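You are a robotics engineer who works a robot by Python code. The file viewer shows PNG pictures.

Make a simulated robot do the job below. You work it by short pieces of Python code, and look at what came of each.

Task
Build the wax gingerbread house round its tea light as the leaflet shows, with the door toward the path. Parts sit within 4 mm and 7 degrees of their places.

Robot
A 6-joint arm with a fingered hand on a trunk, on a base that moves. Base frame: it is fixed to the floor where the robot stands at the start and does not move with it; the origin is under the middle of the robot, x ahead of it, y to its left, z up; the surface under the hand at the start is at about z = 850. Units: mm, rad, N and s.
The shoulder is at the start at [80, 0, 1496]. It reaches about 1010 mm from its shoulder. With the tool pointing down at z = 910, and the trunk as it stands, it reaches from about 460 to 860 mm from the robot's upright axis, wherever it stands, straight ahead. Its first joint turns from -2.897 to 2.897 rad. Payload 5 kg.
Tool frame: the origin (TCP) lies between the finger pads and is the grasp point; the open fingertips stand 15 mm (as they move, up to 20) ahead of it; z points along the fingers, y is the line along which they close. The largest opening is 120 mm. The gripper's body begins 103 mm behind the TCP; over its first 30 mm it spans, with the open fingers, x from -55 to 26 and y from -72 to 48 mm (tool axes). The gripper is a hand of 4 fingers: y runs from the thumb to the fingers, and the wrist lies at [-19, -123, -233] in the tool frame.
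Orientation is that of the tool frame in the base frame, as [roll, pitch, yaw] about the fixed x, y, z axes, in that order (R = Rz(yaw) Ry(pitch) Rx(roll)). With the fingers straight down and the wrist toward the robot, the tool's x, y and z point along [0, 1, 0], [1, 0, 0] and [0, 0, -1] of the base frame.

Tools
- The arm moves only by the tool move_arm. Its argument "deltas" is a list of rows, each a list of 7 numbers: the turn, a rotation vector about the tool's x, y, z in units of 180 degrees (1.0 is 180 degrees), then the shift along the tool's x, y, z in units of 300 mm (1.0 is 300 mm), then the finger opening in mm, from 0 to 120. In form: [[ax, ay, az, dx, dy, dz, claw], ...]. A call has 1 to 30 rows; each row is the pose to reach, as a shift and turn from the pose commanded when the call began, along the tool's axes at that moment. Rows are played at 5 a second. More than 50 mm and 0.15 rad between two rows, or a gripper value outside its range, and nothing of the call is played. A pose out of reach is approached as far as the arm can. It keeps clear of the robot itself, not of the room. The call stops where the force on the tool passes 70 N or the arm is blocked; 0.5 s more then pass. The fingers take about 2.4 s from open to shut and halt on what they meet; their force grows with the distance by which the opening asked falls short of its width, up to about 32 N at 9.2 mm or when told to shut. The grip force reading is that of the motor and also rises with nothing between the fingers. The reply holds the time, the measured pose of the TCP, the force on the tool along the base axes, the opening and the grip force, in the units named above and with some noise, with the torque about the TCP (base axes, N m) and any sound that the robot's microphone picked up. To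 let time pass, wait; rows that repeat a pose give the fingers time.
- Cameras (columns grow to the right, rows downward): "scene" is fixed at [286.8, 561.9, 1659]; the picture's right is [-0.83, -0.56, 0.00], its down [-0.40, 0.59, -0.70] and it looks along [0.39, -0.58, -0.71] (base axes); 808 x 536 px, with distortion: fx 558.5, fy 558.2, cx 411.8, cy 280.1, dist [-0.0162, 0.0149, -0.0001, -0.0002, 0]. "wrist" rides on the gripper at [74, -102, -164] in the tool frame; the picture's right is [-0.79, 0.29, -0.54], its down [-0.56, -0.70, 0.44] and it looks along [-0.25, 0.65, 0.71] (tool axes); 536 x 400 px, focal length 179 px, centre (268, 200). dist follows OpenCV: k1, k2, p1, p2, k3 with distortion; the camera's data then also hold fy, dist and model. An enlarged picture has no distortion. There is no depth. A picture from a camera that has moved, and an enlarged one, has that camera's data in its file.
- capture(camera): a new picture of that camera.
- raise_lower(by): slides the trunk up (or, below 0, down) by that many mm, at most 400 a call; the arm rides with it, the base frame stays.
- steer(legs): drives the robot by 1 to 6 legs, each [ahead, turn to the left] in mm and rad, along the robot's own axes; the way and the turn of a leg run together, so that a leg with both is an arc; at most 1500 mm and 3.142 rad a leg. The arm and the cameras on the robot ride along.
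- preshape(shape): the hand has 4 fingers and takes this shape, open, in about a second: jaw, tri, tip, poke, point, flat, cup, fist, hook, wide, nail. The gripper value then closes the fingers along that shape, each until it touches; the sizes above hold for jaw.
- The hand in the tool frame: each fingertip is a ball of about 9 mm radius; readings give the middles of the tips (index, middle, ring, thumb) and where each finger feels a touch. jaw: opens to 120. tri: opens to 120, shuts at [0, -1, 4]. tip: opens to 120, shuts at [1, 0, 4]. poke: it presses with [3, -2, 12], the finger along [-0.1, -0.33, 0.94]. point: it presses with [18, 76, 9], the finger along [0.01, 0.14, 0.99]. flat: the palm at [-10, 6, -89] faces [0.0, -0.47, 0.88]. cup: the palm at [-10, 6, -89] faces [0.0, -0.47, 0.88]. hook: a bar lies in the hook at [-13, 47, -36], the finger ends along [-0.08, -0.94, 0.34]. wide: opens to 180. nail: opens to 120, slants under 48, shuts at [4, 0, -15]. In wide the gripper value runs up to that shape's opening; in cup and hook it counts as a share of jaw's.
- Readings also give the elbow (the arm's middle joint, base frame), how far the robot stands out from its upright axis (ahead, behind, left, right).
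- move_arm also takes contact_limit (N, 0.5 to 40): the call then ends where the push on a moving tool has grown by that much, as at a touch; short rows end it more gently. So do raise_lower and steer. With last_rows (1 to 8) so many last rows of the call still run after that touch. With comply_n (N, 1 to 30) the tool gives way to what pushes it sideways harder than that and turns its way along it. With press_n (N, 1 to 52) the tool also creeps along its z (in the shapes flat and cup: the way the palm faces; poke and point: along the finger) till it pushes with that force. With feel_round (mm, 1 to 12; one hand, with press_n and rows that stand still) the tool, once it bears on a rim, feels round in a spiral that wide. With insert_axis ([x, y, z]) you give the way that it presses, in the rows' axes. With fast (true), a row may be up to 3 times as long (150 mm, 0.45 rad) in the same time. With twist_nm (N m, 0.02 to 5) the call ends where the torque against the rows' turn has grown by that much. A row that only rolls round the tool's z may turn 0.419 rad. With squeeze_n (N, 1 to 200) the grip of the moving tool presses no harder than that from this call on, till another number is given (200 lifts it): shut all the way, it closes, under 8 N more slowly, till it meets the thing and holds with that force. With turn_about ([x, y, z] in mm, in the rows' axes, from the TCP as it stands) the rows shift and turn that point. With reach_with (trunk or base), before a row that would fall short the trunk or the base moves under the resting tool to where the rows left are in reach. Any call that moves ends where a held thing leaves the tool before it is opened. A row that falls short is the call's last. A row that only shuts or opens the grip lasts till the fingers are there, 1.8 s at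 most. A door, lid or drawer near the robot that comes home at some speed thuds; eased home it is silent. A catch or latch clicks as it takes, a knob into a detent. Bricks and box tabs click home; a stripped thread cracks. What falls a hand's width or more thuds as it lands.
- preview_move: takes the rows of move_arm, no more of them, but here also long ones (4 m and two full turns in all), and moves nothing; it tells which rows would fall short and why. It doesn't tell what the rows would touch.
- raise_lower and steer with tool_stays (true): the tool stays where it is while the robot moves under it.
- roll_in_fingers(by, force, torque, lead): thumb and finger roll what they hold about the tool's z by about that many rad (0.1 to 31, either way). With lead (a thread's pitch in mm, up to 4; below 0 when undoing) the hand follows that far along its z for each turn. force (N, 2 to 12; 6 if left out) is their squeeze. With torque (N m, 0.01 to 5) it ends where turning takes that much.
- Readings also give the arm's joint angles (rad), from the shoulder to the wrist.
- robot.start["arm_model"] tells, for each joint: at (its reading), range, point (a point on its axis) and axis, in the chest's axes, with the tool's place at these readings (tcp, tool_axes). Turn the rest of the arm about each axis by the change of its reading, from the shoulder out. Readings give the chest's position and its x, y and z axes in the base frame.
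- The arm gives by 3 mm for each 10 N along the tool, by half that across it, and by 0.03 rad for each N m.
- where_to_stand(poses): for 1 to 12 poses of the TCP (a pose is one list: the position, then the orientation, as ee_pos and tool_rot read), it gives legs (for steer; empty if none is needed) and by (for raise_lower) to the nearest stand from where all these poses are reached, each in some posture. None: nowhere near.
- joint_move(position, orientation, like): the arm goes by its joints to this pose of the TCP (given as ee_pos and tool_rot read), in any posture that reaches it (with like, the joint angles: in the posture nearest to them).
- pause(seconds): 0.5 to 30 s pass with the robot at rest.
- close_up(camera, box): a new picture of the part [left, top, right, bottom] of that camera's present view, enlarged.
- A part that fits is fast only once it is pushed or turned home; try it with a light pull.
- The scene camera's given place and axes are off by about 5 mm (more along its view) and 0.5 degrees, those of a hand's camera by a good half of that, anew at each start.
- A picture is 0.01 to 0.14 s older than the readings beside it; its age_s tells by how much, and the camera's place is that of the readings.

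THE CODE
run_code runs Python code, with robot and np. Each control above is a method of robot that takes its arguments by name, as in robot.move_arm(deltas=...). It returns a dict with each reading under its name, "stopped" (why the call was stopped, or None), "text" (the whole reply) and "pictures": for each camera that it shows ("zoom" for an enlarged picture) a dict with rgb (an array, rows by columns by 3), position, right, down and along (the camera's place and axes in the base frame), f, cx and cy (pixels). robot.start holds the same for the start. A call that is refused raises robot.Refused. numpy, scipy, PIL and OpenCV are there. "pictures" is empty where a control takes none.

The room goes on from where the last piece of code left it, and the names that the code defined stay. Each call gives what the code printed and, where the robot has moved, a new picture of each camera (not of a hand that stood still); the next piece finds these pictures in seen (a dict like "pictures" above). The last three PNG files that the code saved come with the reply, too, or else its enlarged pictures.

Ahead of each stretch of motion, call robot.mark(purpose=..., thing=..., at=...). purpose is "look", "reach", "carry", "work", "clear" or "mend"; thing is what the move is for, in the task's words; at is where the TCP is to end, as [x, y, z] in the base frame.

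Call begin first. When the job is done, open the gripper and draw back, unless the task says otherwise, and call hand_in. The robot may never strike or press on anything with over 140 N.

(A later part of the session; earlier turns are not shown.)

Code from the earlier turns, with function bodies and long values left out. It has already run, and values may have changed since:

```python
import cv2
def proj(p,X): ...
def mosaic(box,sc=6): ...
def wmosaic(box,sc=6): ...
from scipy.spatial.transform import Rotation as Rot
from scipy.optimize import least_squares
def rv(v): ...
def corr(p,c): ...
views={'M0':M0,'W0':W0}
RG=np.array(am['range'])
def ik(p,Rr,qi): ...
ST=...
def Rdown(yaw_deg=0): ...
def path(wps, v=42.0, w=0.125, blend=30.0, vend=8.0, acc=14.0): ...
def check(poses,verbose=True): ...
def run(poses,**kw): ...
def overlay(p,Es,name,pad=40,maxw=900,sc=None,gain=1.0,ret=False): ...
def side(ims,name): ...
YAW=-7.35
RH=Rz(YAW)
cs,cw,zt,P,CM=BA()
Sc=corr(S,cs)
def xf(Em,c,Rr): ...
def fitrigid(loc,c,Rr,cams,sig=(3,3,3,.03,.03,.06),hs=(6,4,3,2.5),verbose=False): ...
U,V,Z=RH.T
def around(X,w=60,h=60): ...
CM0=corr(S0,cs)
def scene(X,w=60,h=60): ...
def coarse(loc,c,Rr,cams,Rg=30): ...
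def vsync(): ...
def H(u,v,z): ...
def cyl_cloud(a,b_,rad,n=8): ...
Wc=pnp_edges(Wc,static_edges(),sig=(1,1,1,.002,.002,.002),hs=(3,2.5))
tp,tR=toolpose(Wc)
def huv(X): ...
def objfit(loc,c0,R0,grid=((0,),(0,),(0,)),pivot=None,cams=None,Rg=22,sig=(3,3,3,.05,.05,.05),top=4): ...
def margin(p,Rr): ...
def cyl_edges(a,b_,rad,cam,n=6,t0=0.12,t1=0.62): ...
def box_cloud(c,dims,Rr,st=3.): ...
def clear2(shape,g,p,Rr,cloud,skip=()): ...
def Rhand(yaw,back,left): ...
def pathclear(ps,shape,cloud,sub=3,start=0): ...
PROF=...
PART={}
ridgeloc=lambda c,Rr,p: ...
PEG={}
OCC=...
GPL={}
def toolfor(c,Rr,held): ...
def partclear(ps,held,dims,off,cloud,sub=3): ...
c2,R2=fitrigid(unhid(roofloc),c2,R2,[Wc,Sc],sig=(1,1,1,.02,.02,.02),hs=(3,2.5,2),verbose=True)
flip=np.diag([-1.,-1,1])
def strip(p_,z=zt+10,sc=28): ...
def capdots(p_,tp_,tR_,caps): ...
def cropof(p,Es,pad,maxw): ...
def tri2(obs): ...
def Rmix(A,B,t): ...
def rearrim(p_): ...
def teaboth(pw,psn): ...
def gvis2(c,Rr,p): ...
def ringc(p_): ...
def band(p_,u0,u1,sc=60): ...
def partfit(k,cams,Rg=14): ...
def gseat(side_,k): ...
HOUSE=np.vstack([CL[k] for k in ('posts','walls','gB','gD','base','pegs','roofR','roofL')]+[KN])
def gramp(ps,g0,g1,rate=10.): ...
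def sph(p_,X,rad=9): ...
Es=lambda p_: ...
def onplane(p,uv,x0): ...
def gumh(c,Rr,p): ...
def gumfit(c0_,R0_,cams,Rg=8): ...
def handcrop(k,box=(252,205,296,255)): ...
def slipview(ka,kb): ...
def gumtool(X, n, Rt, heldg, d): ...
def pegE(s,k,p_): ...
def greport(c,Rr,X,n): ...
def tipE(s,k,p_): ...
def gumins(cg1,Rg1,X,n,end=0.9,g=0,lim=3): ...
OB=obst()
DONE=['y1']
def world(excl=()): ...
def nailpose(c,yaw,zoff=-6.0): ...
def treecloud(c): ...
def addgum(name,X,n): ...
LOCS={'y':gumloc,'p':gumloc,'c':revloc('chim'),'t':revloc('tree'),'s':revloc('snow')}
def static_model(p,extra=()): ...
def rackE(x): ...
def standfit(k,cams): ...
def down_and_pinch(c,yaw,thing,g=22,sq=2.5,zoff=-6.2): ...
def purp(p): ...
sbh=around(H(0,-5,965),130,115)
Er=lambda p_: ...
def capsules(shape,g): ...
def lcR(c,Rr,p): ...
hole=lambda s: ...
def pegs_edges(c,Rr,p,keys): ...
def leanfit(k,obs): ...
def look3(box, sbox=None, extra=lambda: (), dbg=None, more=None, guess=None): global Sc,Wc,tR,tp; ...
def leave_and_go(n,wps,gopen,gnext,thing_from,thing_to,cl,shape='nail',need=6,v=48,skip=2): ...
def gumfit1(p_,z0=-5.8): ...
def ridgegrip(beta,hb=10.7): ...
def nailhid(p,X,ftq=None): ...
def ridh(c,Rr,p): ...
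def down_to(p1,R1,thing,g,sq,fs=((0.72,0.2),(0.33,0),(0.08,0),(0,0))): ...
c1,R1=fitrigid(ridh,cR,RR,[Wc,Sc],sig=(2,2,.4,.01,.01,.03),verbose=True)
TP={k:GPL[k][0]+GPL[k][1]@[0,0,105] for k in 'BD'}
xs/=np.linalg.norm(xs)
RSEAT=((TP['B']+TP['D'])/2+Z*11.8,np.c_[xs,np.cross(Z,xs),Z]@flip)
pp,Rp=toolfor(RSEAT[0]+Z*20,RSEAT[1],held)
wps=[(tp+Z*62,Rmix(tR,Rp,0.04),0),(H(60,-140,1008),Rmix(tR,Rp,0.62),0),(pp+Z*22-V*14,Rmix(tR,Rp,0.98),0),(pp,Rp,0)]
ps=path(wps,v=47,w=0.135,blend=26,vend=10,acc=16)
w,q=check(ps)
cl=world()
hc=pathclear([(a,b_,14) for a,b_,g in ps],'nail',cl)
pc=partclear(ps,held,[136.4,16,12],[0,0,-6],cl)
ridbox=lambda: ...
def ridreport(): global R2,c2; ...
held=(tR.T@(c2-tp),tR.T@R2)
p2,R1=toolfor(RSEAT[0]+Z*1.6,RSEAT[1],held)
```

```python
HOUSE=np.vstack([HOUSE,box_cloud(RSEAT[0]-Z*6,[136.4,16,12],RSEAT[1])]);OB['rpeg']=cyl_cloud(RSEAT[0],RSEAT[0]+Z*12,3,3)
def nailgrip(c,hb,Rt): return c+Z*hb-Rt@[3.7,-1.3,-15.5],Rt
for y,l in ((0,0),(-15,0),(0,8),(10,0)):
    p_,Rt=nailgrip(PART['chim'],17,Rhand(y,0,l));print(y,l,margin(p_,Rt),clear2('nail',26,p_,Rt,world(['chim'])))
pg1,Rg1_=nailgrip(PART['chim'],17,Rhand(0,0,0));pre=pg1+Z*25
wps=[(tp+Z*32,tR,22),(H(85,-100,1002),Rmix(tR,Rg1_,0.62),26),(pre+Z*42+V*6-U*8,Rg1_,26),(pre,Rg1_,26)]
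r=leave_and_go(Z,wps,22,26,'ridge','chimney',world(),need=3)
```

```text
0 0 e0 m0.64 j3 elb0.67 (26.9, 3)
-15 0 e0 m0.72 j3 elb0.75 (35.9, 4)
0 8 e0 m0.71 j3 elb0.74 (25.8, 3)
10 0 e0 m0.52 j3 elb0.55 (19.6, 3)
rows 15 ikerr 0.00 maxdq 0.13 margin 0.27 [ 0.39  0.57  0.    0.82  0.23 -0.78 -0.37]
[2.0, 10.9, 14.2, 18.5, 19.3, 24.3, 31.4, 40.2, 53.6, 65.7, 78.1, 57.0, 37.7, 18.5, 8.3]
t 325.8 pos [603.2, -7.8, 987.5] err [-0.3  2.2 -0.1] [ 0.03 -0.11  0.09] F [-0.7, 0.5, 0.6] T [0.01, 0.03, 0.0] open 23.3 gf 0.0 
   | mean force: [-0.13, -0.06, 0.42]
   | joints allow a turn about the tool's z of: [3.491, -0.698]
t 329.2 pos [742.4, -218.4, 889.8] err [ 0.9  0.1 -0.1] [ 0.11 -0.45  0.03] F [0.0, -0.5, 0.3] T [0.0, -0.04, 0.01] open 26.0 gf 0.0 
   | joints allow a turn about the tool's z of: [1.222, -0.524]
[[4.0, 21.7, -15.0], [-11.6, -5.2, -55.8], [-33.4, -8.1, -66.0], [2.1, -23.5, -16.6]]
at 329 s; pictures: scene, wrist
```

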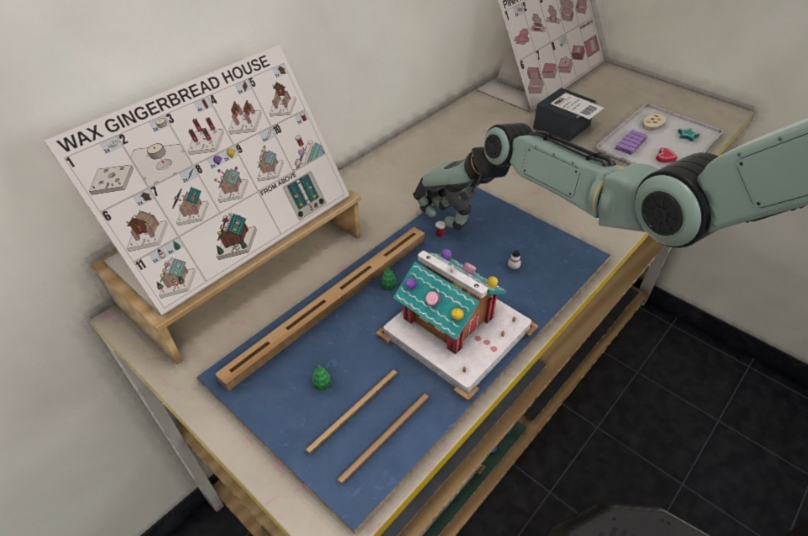

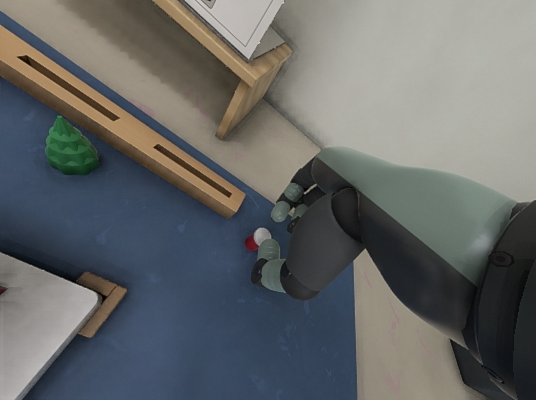

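```python
look3([0,0,330,400],around(PART['chim']+Z*20,80,80),dbg='dbg.png',guess=ST['p'].copy())
def partloc(k):
    def f(c,Rr,p):
        E=LOCS[k](c,Rr,p);return E[~nailhid(p,E[:,:3]@Rr.T+c)]
    return f
chl=partloc('c');cc,_=fitrigid(chl,PART['chim'],np.eye(3),[Wc],sig=(3,3,.15,1e-4,1e-4,1e-4),verbose=True);print(cc-PART['chim'],'in tool',tR.T@(cc-tp))
S2=corr(mosaic(sbh),cs)
c3,R3=fitrigid(ridgeloc,RSEAT[0],RSEAT[1],[S2],sig=(1.5,1.5,.4,.01,.01,.03),verbose=True);print('ridge',huv(c3),np.degrees(RH.T@Rot.from_matrix(R3@RSEAT[1].T).as_rotvec()))
side([overlay(p_,[xf(chl(cc,np.eye(3),p_),cc,np.eye(3))],'a.png',maxw=420,pad=110,ret=True) for p_ in (Wc,Sc)]+[overlay(S2,[xf(ridgeloc(c3,R3,S2),c3,R3),cyl_edges(c3,c3+Z*12,2.85,S2['position'],t0=0.1,t1=0.6)],'a.png',maxw=800,pad=130,ret=True)],'a.png')
```

```text
W109 107 inl 0.89 tool [ 174.32 -188.    890.31] - ee [ 1.33 -0.87  0.51] - cmd [ 2.2  -0.79  0.44]
fit [ 0.05  0.07 -0.   -0.   -0.    0.  ] sd [0.11 0.1  0.15 0.   0.   0.  ] inl 0.89
[ 0.05  0.07 -0.  ] in tool [ 4.19 -3.73 26.93]
fit [ 0.7  -0.45  0.09  0.   -0.    0.02] sd [0.18 0.33 0.38 0.01 0.   0.  ] inl 0.99
ridge [   1.17   -0.61 1002.59] [ 0.27 -0.22  1.21]
at 329 s; pictures: dbg.png, a.png
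```

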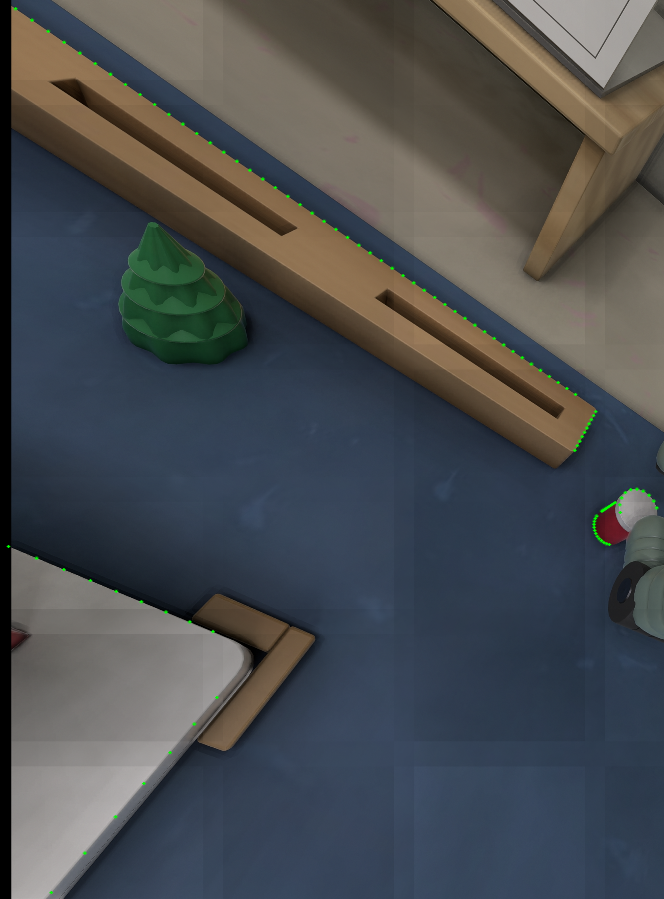

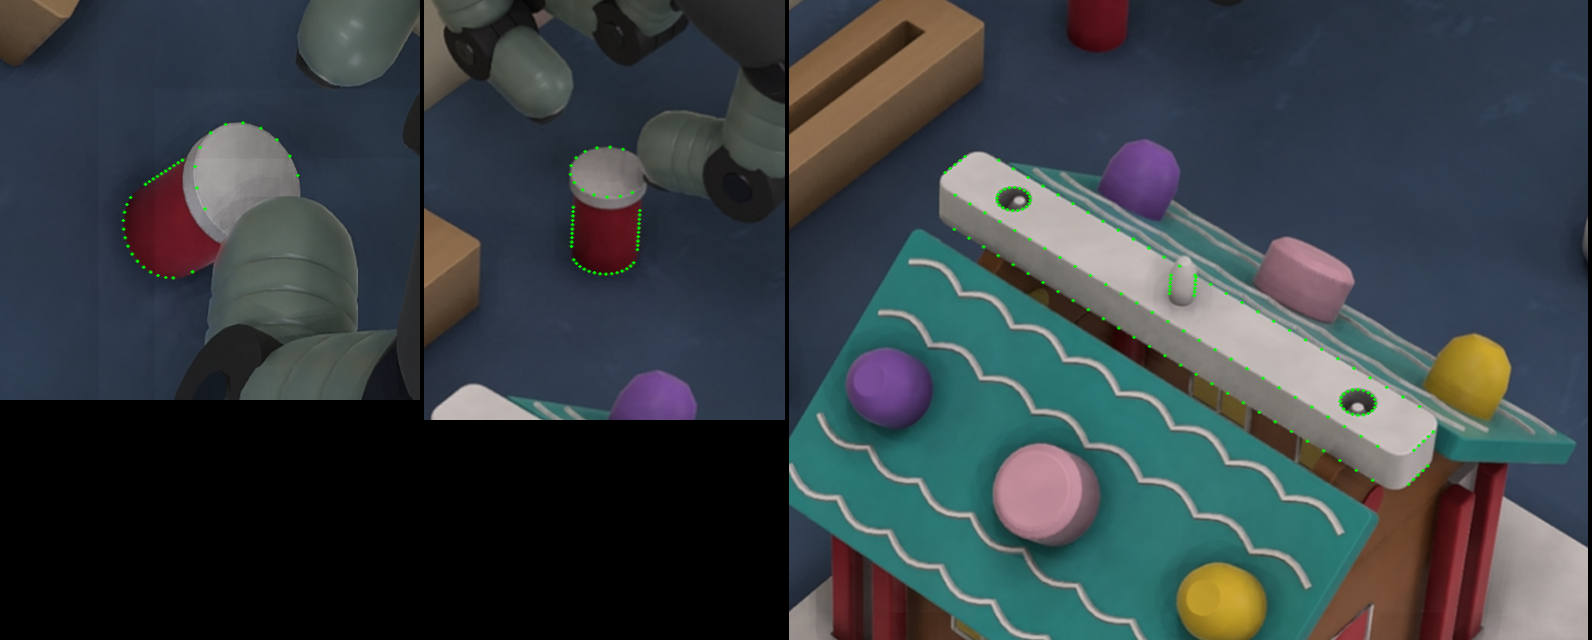

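```python
RSEAT=(c3,R3);PART['chim']=cc
pg1,Rg1_=nailgrip(cc,16.5,Rhand(0,0,0))
r=down_to(pg1,Rg1_,'chimney',26,4.0);print(r['fingertips']);DONE.append('chim')
look3([0,0,330,400],around(cc+Z*15,70,70),guess=ST['p'].copy())
c1,R1=fitrigid(chl,cc,np.eye(3),[Wc,Sc],sig=(2,2,.5,.06,.06,1e-4),verbose=True);print(c1-cc,'axis',np.degrees(R1[:2,2]),'in tool',tR.T@(c1-tp))
side([overlay(p_,[xf(chl(c1,R1,p_),c1,R1)],'a.png',maxw=520,pad=110,ret=True) for p_ in (Wc,Sc)],'a.png')
```

```text
t 331.4 pos [740.0, -217.1, 863.6] err [-1.6  1.3 -0.8] [-0.13 -0.08  0.03] F [0.1, 0.4, -0.5] T [0.02, 0.02, 0.0] open 15.1 gf 4.4 
   | touch: [[5.1, 6.6, -16.0], -, -, [4.2, -10.3, -16.5]]
   | joints allow a turn about the tool's z of: [1.047, -0.349]
[[4.5, 14.5, -15.0], [-11.6, -4.5, -59.4], [-33.3, -7.5, -69.7], [2.8, -18.8, -16.8]]
W110 67 inl 1.00 tool [ 172.25 -187.1   864.25] - ee [ 1.79 -1.02  0.65] - cmd [ 0.21  0.29 -0.12]
fit [ 0.47  1.12  0.76  0.01 -0.03 -0.  ] sd [0.22 0.17 0.26 0.01 0.01 0.  ] inl 0.93
[0.47 1.12 0.76] axis [-1.8  -0.58] in tool [ 4.55 -1.15  0.11]
at 331 s; pictures: scene, wrist, a.png
```

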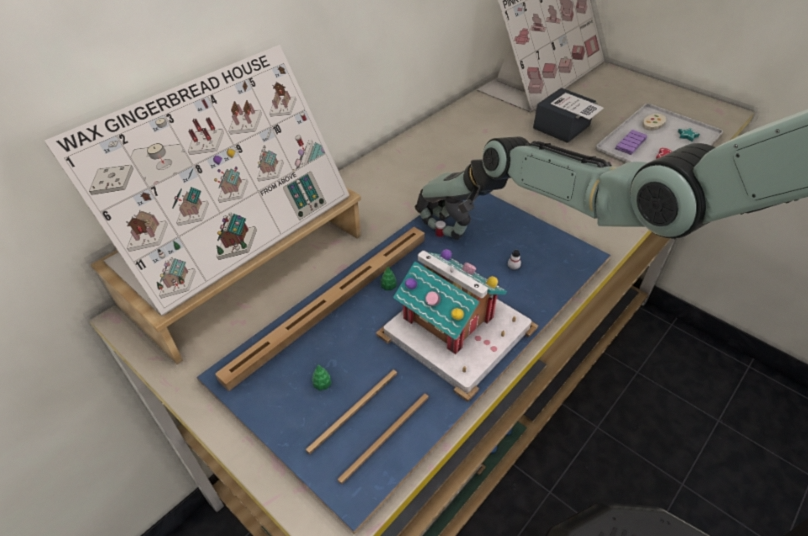

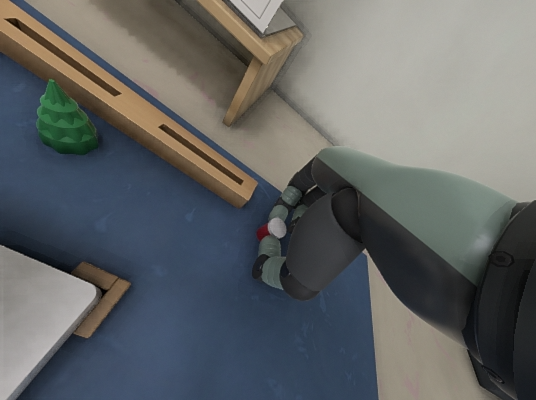

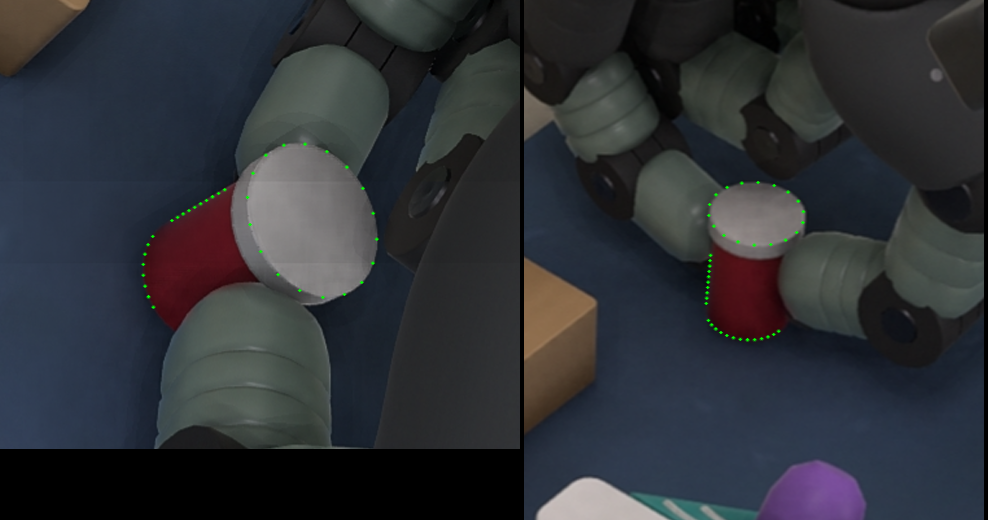

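```python
heldg=(tR.T@(c1-tp)+[0,0,0.5],tR.T@R1);XS=RSEAT[0].copy();NS=Z.copy()
pp,Rp=gumtool(XS,NS,Rhand(0,0,0),heldg,18.5)
vsync()
wps=[(tp+Z*55-V*0,tR,0),(H(70,-95,1020),Rp,0),(pp+Z*22+U*8-V*12,Rp,0),(pp,Rp,0)]
ps=path(wps,v=48,w=0.14,blend=26,vend=11,acc=18);w,q=check(ps)
cl=world();hc=pathclear([(a,b_,15) for a,b_,g in ps],'nail',cl);pc=partclear(ps,heldg,[20,20,28.5],[0,0,14.2],cl);print(hc,pc)
if w<0.5 and min(hc)>7 and min(pc)>5:
    robot.mark(purpose='carry',thing='chimney',at=(pp-Z*18).tolist())
    r=run(ps);print(r['fingertips'])
```

```text
rows 10 ikerr 0.00 maxdq 0.25 margin 0.54 [ 0.04  0.1   0.    1.94 -0.06 -1.42  0.07]
[27.2, 35.3, 53.7, 68.0, 56.4, 51.5, 48.6, 33.8, 24.2, 16.2] [26.1, 26.4, 45.5, 71.3, 51.1, 41.4, 39.3, 24.4, 15.7, 6.5]
t 333.9 pos [593.9, -14.7, 1021.5] err [-2.7  1.2 -0.2] [-0.04  0.22  0.07] F [0.3, 0.8, -0.4] T [-0.02, 0.03, 0.04] open 12.2 gf 4.3 
   | touch: [[5.1, 8.0, -14.7], -, -, [4.6, -10.0, -15.5]]
   | joints allow a turn about the tool's z of: [1.396, -1.745]
[[5.4, 14.3, -15.0], [-11.2, -4.0, -64.1], [-33.3, -6.7, -74.5], [3.4, -17.7, -16.6]]
at 334 s; pictures: scene, wrist
```

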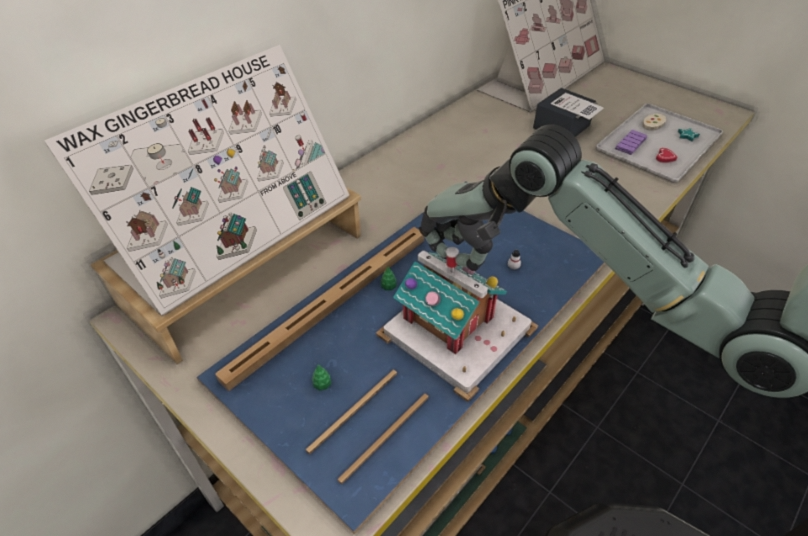

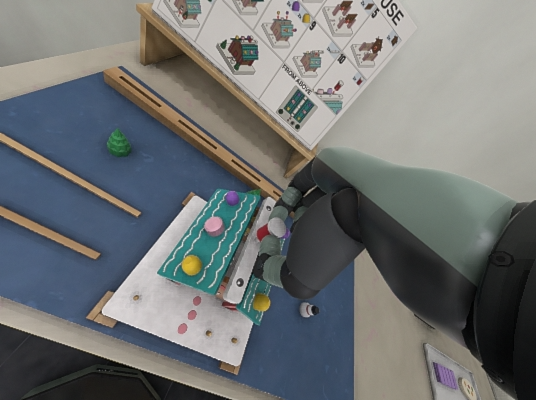

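```python
OCC.append((RSEAT[0]-Z*6,np.array([141.,20,16]),RSEAT[1]))
def ridmore(p_):
    E=xf(ridh(*RSEAT,p_),*RSEAT);return E[np.linalg.norm(E[:,:3]-RSEAT[0],axis=1)>22]
look3([40,60,400,400],around(H(0,0,1005),100,100),dbg='dbg.png',guess=ST['p'].copy(),more=ridmore)
def heldfit(loc,heldg,cams):
    c=coarse(loc,tp+tR@heldg[0],tR@heldg[1],cams,10);Rr=tR@heldg[1]
    c,Rr=fitrigid(loc,c,Rr,cams,sig=(2,2,2,.1,.1,1e-4));c,Rr=fitrigid(loc,c,Rr,cams,sig=(2,2,2,.1,.1,1e-4),hs=(3,2.5),verbose=True)
    print('in tool',(tR.T@(c-tp)).round(2),'axis in tool',(tR.T@Rr[:,2]).round(3));return c,Rr
cg1,Rg1=heldfit(chl,heldg,[Wc,Sc]);greport(cg1,Rg1,XS,NS)
side([overlay(p_,[xf(chl(cg1,Rg1,p_),cg1,Rg1),cyl_edges(XS,XS+Z*12,2.85,p_['position'],t0=0.1,t1=0.6)],'a.png',maxw=620,pad=80,ret=True) for p_ in (Wc,Sc)],'a.png')
```

```text
W111 475 inl 0.89 tool [   1.91   -2.85 1021.93] - ee [2.52 1.11 0.43] - cmd [-0.13  2.35  0.19]
fit [-0.02  0.01  0.01 -0.    0.    0.  ] sd [0.2  0.16 0.26 0.   0.01 0.  ] inl 0.92
in tool [ 3.87 -0.66  1.07] axis in tool [ 0.01 -0.01 -1.  ]
foot offset (u,across,normal) [ 0.05  1.62 18.22] axis [1.1 1.4]
at 334 s; pictures: dbg.png, a.png
```

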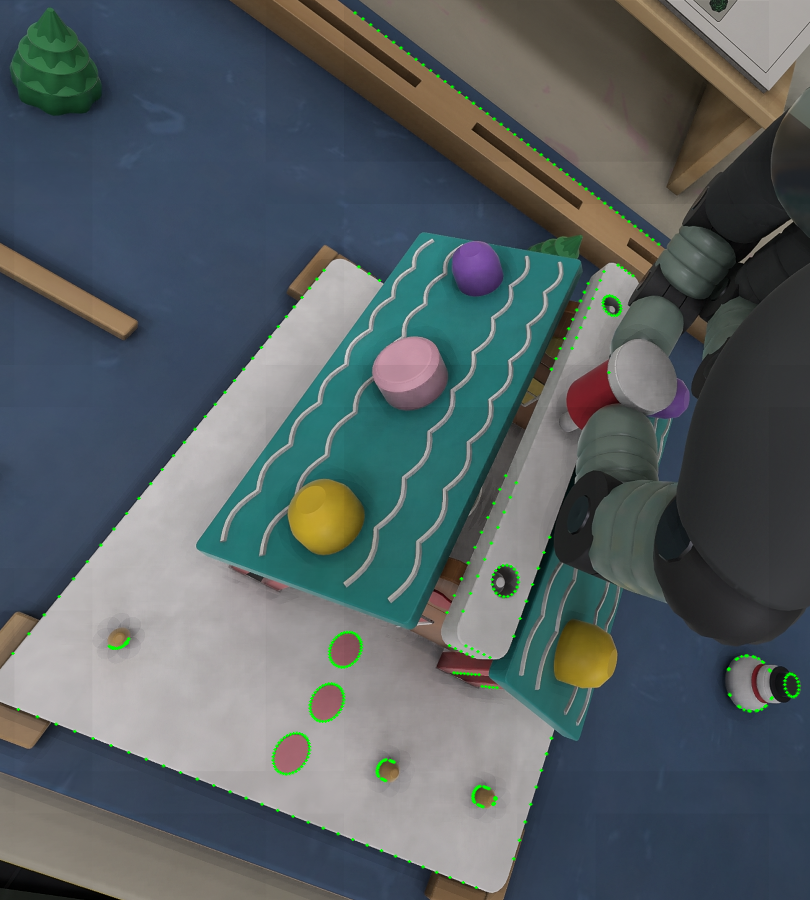

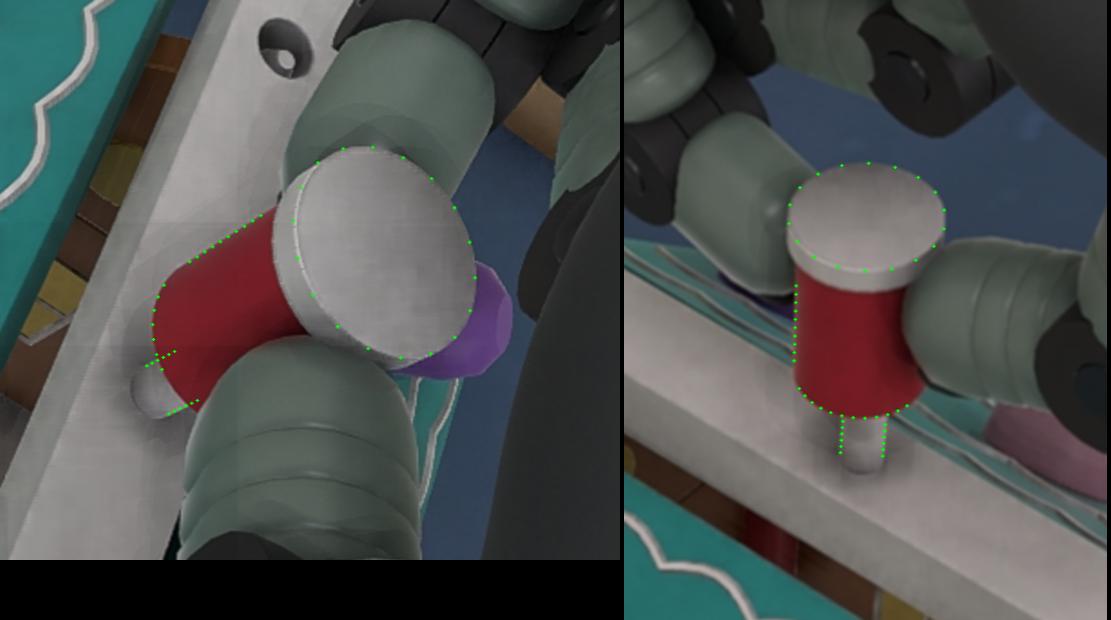

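```python
import inspect
p2,_=gumtool(XS,NS,tR,(tR.T@(cg1-tp),tR.T@Rg1),0.4)
robot.mark(purpose='carry',thing='chimney',at=p2.tolist())
r,heldg=gumins(cg1,Rg1,XS,NS,end=0.4)
print(r['stopped'],r['force'],r['time_s'])
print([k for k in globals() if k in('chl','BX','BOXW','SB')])
print(list(views)[-3:], {k:views[k]['rgb'].shape for k in list(views)[-2:]})
```

```text
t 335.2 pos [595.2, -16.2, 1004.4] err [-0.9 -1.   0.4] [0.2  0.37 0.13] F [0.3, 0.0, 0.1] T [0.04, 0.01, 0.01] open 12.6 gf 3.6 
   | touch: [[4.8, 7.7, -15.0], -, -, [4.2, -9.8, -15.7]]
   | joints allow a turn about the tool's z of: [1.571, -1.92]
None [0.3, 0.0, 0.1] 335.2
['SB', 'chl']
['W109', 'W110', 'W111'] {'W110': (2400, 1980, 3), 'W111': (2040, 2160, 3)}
at 335 s; pictures: scene, wrist
```

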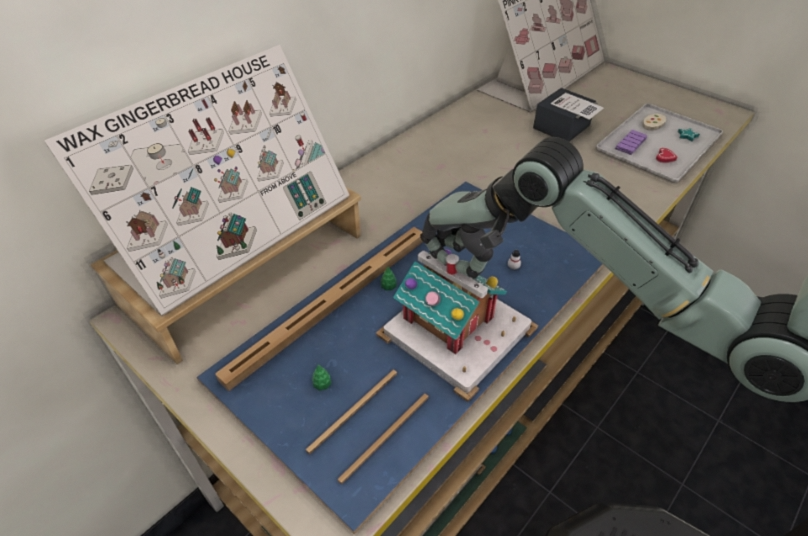

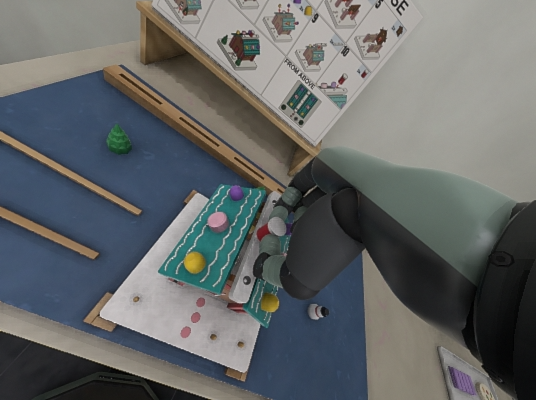

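```python
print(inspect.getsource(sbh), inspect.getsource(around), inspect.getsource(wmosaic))
print(views['W111'].keys())
try:
    look3([0,50,360,390],sbox=[420,235,490,300],more=ridmore,guess=ST['p'].copy())
    cg2,Rg2=heldfit(chl,heldg,[Wc,Sc]);greport(cg2,Rg2,XS,NS)
    overlay(Wc,[xf(chl(cg2,Rg2,Wc),cg2,Rg2)],'a.png',maxw=700,pad=120)
    overlay(Sc,[xf(chl(cg2,Rg2,Sc),cg2,Rg2)],'b.png',maxw=700,pad=120)
except Exception as e:
    import traceback;traceback.print_exc()
```

```text
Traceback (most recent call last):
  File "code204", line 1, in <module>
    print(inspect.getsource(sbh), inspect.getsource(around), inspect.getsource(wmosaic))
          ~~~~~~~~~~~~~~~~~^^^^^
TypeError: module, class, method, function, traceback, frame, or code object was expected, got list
at 335 s; pictures: none, as the robot has not moved
```

```python
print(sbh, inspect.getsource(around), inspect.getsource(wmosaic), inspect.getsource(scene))
try:
    look3([0,50,360,390],sbox=[420,235,490,300],more=ridmore,guess=ST['p'].copy())
    cg2,Rg2=heldfit(chl,heldg,[Wc,Sc]);greport(cg2,Rg2,XS,NS)
    overlay(Wc,[xf(chl(cg2,Rg2,Wc),cg2,Rg2)],'a.png',maxw=700,pad=120)
    overlay(Sc,[xf(chl(cg2,Rg2,Sc),cg2,Rg2)],'b.png',maxw=700,pad=120)
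except Exception as e:
    import traceback;traceback.print_exc()
```

```text
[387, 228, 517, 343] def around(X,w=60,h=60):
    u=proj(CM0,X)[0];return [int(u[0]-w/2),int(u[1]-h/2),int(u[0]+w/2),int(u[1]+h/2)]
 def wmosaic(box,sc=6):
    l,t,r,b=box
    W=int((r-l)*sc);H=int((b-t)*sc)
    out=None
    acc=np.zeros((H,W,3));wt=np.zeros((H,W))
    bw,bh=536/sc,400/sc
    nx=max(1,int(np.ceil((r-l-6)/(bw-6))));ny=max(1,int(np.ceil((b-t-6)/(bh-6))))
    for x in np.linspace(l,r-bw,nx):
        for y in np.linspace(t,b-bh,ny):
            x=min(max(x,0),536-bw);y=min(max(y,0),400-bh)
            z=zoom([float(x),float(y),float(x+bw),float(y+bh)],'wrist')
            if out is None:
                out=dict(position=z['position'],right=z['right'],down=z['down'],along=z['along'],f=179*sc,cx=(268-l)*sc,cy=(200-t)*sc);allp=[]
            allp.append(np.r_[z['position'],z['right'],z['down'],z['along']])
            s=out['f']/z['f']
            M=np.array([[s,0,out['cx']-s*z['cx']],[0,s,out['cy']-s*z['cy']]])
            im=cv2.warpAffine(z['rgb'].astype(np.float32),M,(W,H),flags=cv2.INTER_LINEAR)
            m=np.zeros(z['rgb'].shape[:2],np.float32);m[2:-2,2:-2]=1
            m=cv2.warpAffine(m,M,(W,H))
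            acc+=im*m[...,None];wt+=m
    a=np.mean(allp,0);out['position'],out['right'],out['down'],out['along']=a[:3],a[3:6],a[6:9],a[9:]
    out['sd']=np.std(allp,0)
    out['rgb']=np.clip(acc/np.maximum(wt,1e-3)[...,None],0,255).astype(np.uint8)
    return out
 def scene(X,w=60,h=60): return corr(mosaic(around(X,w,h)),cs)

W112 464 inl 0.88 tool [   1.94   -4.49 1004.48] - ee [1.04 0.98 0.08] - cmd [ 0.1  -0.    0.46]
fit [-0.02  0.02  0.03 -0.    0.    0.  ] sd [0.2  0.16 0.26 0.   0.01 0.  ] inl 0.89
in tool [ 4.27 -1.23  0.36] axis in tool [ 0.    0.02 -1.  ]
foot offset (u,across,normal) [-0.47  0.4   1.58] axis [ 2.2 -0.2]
at 335 s; pictures: a.png, b.png
```

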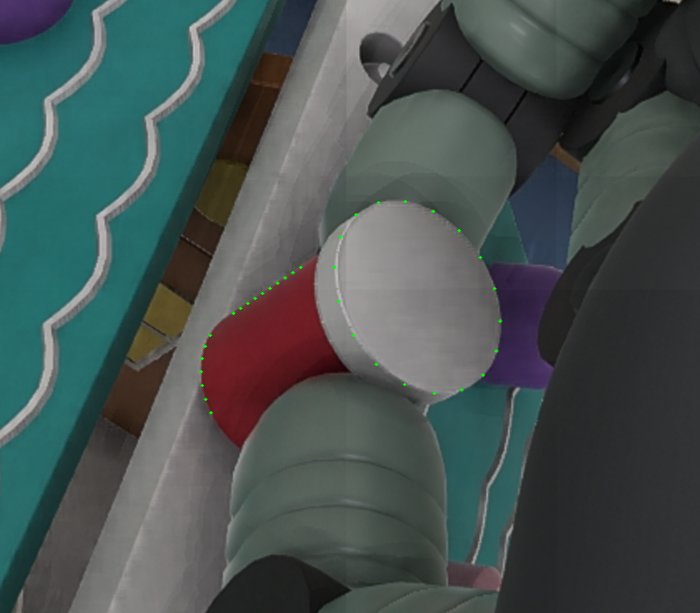

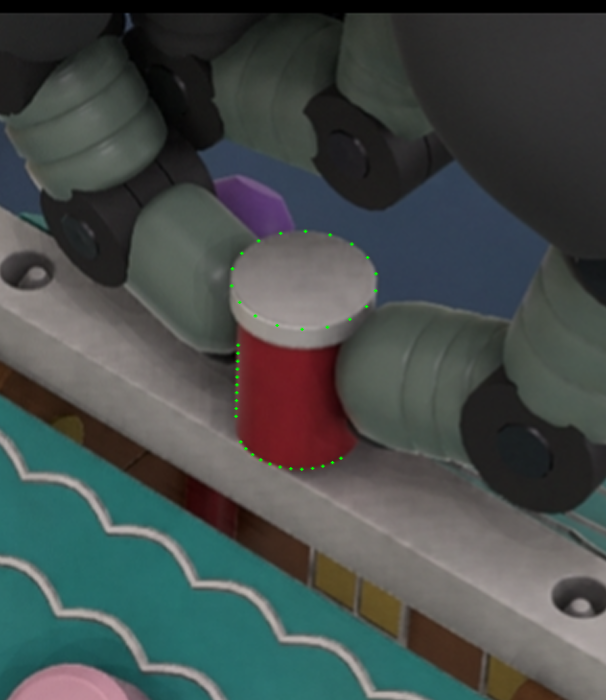

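```python
from PIL import Image
Image.fromarray(mosaic([125,195,335,310])['rgb']).save('a.png')
Ss=scene(PART['snow']+Z*20,50,50);Image.fromarray(cv2.resize(Ss['rgb'],None,fx=2,fy=2,interpolation=cv2.INTER_CUBIC)).save('b.png')
m=wmosaic([290,285,350,335]);Image.fromarray(cv2.resize(m['rgb'],None,fx=2,fy=2,interpolation=cv2.INTER_CUBIC)).save('c.png')
print(PART,PEG)
```

```text
{'y1': array([ 555.61, -294.56,  863.35]), 'y2': array([ 440.49, -307.06,  863.41]), 'pu1': array([ 703.2 , -207.77,  863.41]), 'pu2': array([734.08, -74.21, 863.45]), 'chim': array([ 740.76, -214.57,  863.37]), 'tree1': array([744.02, -32.19, 863.61]), 'tree2': array([703.9 , 213.84, 863.35]), 'snow': array([ 565.48, -216.41,  863.39])} {'R': array([494.19, -70.49, 885.32]), 'S': array([495.33, -30.13, 885.27]), 'L': array([512.65,  73.  , 885.2 ])}
at 335 s; pictures: a.png, b.png, c.png
```

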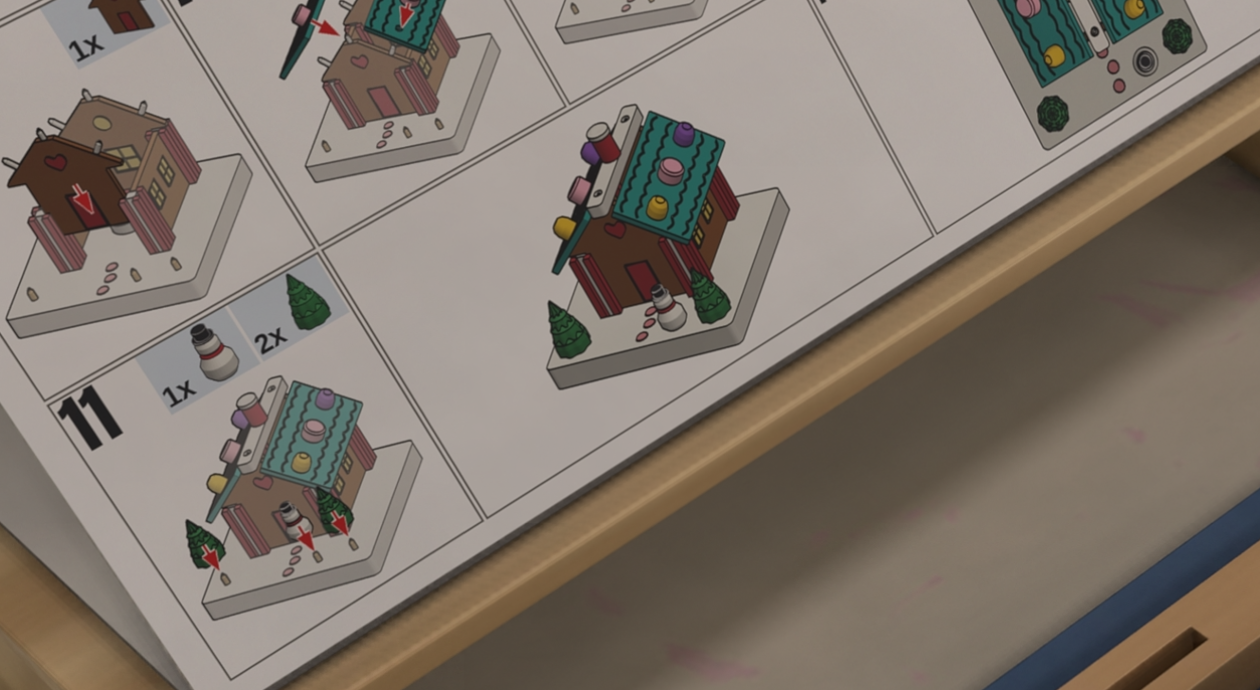

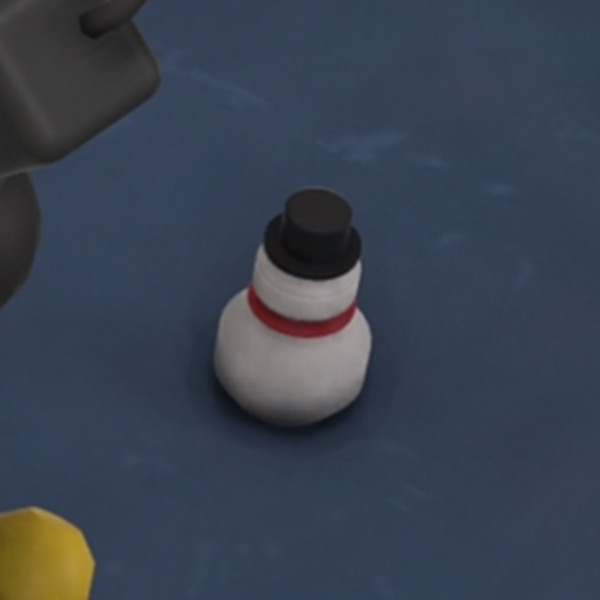

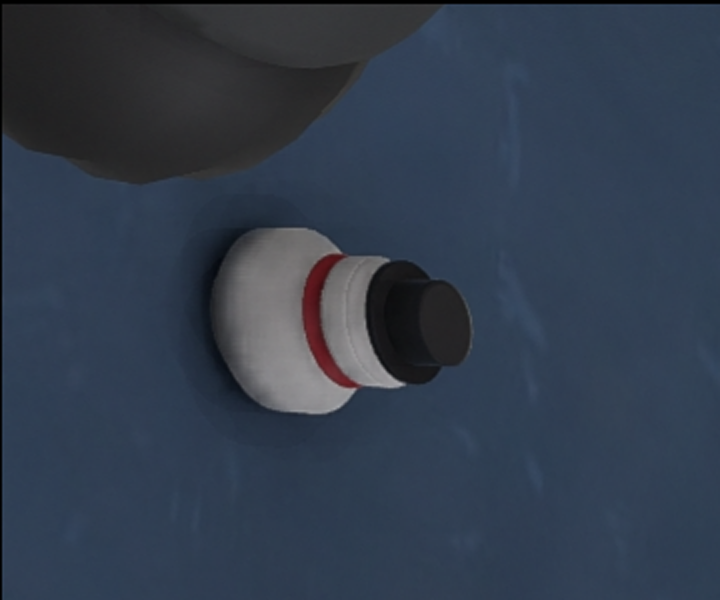

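```python
for g in (0,20,40):
    print(g)
    for c in capsules('nail',g): print('  ',np.round(c[0],1),np.round(c[1],1),c[2])
print(HOUSE.shape,huv(HOUSE.min(0)),HOUSE[:,2].max())
```

```text
0
   [  3.3   9.  -15. ] [  2.8  28.  -23. ] 8.8
   [  2.8  28.  -23. ] [  4.  36. -50.] 10
   [  4.  36. -50.] [ 12  30 -92] 12
   [ -0.2  28.  -23. ] [  5.8  28.  -23. ] 9.5
   [  3.   -9.  -16.2] [  2.6 -36.5 -28. ] 10.2
   [  2.6 -36.5 -28. ] [  1. -41. -68.] 12
   [  1. -41. -68.] [   0  -50 -110] 19
   [ -0.4 -36.5 -28. ] [  5.6 -36.5 -28. ] 11
   [-12  -4 -56] [-12  12 -45] 10
   [-12  12 -45] [-12  40 -55] 11
   [-12  40 -55] [-12  30 -92] 12
   [-33  -4 -56] [-33  12 -45] 10
   [-33  12 -45] [-33  40 -55] 11
   [-33  40 -55] [-33  30 -92] 12
   [ -35   25 -105] [   8   25 -105] 22
   [ -15   20 -110] [ -19 -123 -233] 42
   [ -33.  -52. -140.] [ -33.   20. -112.] 26
   [ -30.  -55. -140.] [ -19. -123. -233.] 31
   [  74 -102 -164] [  60 -110 -180] 22
20
   [  3.3  19.  -15. ] [  2.8  38.  -23. ] 8.8
   [  2.8  38.  -23. ] [  4.  46. -50.] 10
   [  4.  46. -50.] [ 12  30 -92] 12
   [ -0.2  38.  -23. ] [  5.8  38.  -23. ] 9.5
   [  3.  -19.  -16.2] [  2.6 -46.5 -28. ] 10.2
   [  2.6 -46.5 -28. ] [  1. -51. -68.] 12
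   [  1. -51. -68.] [   0  -50 -110] 19
   [ -0.4 -46.5 -28. ] [  5.6 -46.5 -28. ] 11
   [-12  -4 -56] [-12  12 -45] 10
   [-12  12 -45] [-12  40 -55] 11
   [-12  40 -55] [-12  30 -92] 12
   [-33  -4 -56] [-33  12 -45] 10
   [-33  12 -45] [-33  40 -55] 11
   [-33  40 -55] [-33  30 -92] 12
   [ -35   25 -105] [   8   25 -105] 22
   [ -15   20 -110] [ -19 -123 -233] 42
   [ -33.  -52. -140.] [ -33.   20. -112.] 26
   [ -30.  -55. -140.] [ -19. -123. -233.] 31
   [  74 -102 -164] [  60 -110 -180] 22
40
   [  3.3  29.  -15. ] [  2.8  48.  -23. ] 8.8
   [  2.8  48.  -23. ] [  4.  56. -50.] 10
   [  4.  56. -50.] [ 12  30 -92] 12
   [ -0.2  48.  -23. ] [  5.8  48.  -23. ] 9.5
   [  3.  -29.  -16.2] [  2.6 -56.5 -28. ] 10.2
   [  2.6 -56.5 -28. ] [  1. -61. -68.] 12
   [  1. -61. -68.] [   0  -50 -110] 19
   [ -0.4 -56.5 -28. ] [  5.6 -56.5 -28. ] 11
   [-12  -4 -56] [-12  12 -45] 10
   [-12  12 -45] [-12  40 -55] 11
   [-12  40 -55] [-12  30 -92] 12
   [-33  -4 -56] [-33  12 -45] 10
   [-33  12 -45] [-33  40 -55] 11
   [-33  40 -55] [-33  30 -92] 12
   [ -35   25 -105] [   8   25 -105] 22
   [ -15   20 -110] [ -19 -123 -233] 42
   [ -33.  -52. -140.] [ -33.   20. -112.] 26
   [ -30.  -55. -140.] [ -19. -123. -233.] 31
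   [  74 -102 -164] [  60 -110 -180] 22
(15492, 3) [-113.89 -117.61  883.16] 1002.6803711045707
at 335 s; pictures: none, as the robot has not moved
```

```python
def bp0(px,z):
    s=least_squares(lambda x:proj(CM0,np.array([x[0],x[1],z]))[0]-px,[700,0]);return np.r_[s.x,z]
for px in [(179,360),(358,237),(160,336),(358,196),(52,137),(281,46),(160,313),(347,192)]:
    print(px,[huv(bp0(np.array(px),z)).round(0).tolist() for z in (860,920,1100)])
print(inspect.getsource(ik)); print(RG)
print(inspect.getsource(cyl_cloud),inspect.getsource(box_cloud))
print({k:huv(PART[k]).round(1) for k in ('snow','tree1','tree2')})
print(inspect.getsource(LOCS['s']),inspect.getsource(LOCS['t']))
```

```text
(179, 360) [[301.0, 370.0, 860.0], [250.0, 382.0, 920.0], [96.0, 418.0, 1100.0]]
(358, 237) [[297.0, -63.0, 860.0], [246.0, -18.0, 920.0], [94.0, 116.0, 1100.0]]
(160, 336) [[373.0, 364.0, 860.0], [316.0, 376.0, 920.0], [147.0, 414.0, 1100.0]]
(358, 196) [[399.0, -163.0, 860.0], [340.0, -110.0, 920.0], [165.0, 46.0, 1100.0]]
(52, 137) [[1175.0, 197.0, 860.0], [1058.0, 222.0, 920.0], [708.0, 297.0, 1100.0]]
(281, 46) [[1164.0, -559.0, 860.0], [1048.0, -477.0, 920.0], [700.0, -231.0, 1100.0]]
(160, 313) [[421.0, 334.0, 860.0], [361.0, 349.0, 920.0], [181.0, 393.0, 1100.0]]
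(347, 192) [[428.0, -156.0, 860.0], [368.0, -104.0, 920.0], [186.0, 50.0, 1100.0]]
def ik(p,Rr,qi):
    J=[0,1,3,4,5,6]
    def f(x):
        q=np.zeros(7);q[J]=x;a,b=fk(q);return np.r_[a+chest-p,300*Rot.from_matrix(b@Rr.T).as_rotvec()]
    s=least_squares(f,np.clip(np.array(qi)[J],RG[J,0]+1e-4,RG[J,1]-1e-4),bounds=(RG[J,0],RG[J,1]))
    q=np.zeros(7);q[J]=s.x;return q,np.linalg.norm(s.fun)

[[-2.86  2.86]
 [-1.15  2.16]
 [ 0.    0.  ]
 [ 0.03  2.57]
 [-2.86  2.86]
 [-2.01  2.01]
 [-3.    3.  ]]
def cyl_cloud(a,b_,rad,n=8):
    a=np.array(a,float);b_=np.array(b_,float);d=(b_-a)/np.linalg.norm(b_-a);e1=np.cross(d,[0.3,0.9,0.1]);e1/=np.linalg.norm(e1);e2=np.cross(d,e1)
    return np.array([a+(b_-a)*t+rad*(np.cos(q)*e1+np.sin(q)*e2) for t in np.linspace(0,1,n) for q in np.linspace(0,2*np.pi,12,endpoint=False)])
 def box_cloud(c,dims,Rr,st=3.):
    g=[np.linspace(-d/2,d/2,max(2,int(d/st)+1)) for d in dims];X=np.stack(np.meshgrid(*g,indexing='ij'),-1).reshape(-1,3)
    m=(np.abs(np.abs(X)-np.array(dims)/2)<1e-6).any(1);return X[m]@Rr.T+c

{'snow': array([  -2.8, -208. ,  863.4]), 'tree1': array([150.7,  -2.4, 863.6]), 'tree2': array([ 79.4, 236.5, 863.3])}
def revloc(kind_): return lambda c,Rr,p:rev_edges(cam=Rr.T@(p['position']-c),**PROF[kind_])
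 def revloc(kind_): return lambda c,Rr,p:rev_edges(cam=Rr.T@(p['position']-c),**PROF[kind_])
at 335 s; pictures: none, as the robot has not moved
```

```python
OB['chimney']=cyl_cloud(XS,XS+Z*30,10.2)
OB['stand']=np.vstack([box_cloud(H(330,155,900),(64,440,80),RH,10.),box_cloud(H(385,150,1070),(6,400,300),RH@rv(np.array([0,0.42,0])),12.)])
print(PROF['s'],PROF['t'])
def snowcloud(c): return np.vstack([cyl_cloud(c+Z*z,c+Z*(z+.1),rad,1) for z,rad in ((0,8),(4,11.5),(8,12.8),(12,12.8),(16,11.3),(20,9),(24,8.7),(28,8.7),(33,8.3),(36,5.5),(40.6,5.5))])
def Rfig(yaw,phi): return Rdown(YAW+yaw)@rv(np.array([0,np.radians(phi),0]))   # phi>0: fingers point toward +x of the upright hand, wrist leans to -x
def ikm(p_,R_):
    res=[]
    for q4,q6 in ((0,0),(-0.7,1.2),(0.7,-1.2),(0.7,1.2),(-0.7,-1.2)):
        q,e=ik(p_,R_,[0.0,0.3,0,1.7,q4,-1.3,q6]);J=[0,1,3,4,5,6];m=np.minimum(q-RG[:,0],RG[:,1]-q)[J];res.append((round(e,0),-round(m.min(),2),int(J[m.argmin()])))
    return min(res)
def evalpose(c,hb,yaw,phi,cl,g):
    p_,R_=nailgrip(c,hb,Rfig(yaw,phi));near=cl[np.linalg.norm(cl-p_,axis=1)<330]
    cs_=[clear2('nail',g,p_+Z*dz,R_,near) for dz in (0,15,30,50)]
    return min(cs_),ikm(p_,R_)
base=world(('snow','tree1','tree2'))
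print('base pts near top',(np.abs(base[:,2]-885)<1).sum())
upper=base[base[:,2]>886.5]
for nm,c,hb,g,cl in (('S',PEG['S'],25,28,upper),('L',PEG['L'],10.5,38,np.vstack([upper,snowcloud(PEG['S'])])),('R',PEG['R'],10.5,38,np.vstack([upper,snowcloud(PEG['S'])]))):
    print(nm)
    for yaw in {'S':(-100,-90,-80,-70,-60,-50),'L':(-110,-100,-90,-80,-70,70,90),'R':(-50,-45,-40,-35,-30,-25,-20)}[nm]:
        print(' yaw',yaw,[(phi,)+evalpose(c,hb,yaw,phi,cl,g) for phi in (0,15,30)])
```

```text
Traceback (most recent call last):
  File "code209", line 3, in <module>
    print(PROF['s'],PROF['t'])
          ~~~~^^^^^
KeyError: 's'
at 335 s; pictures: none, as the robot has not moved
```

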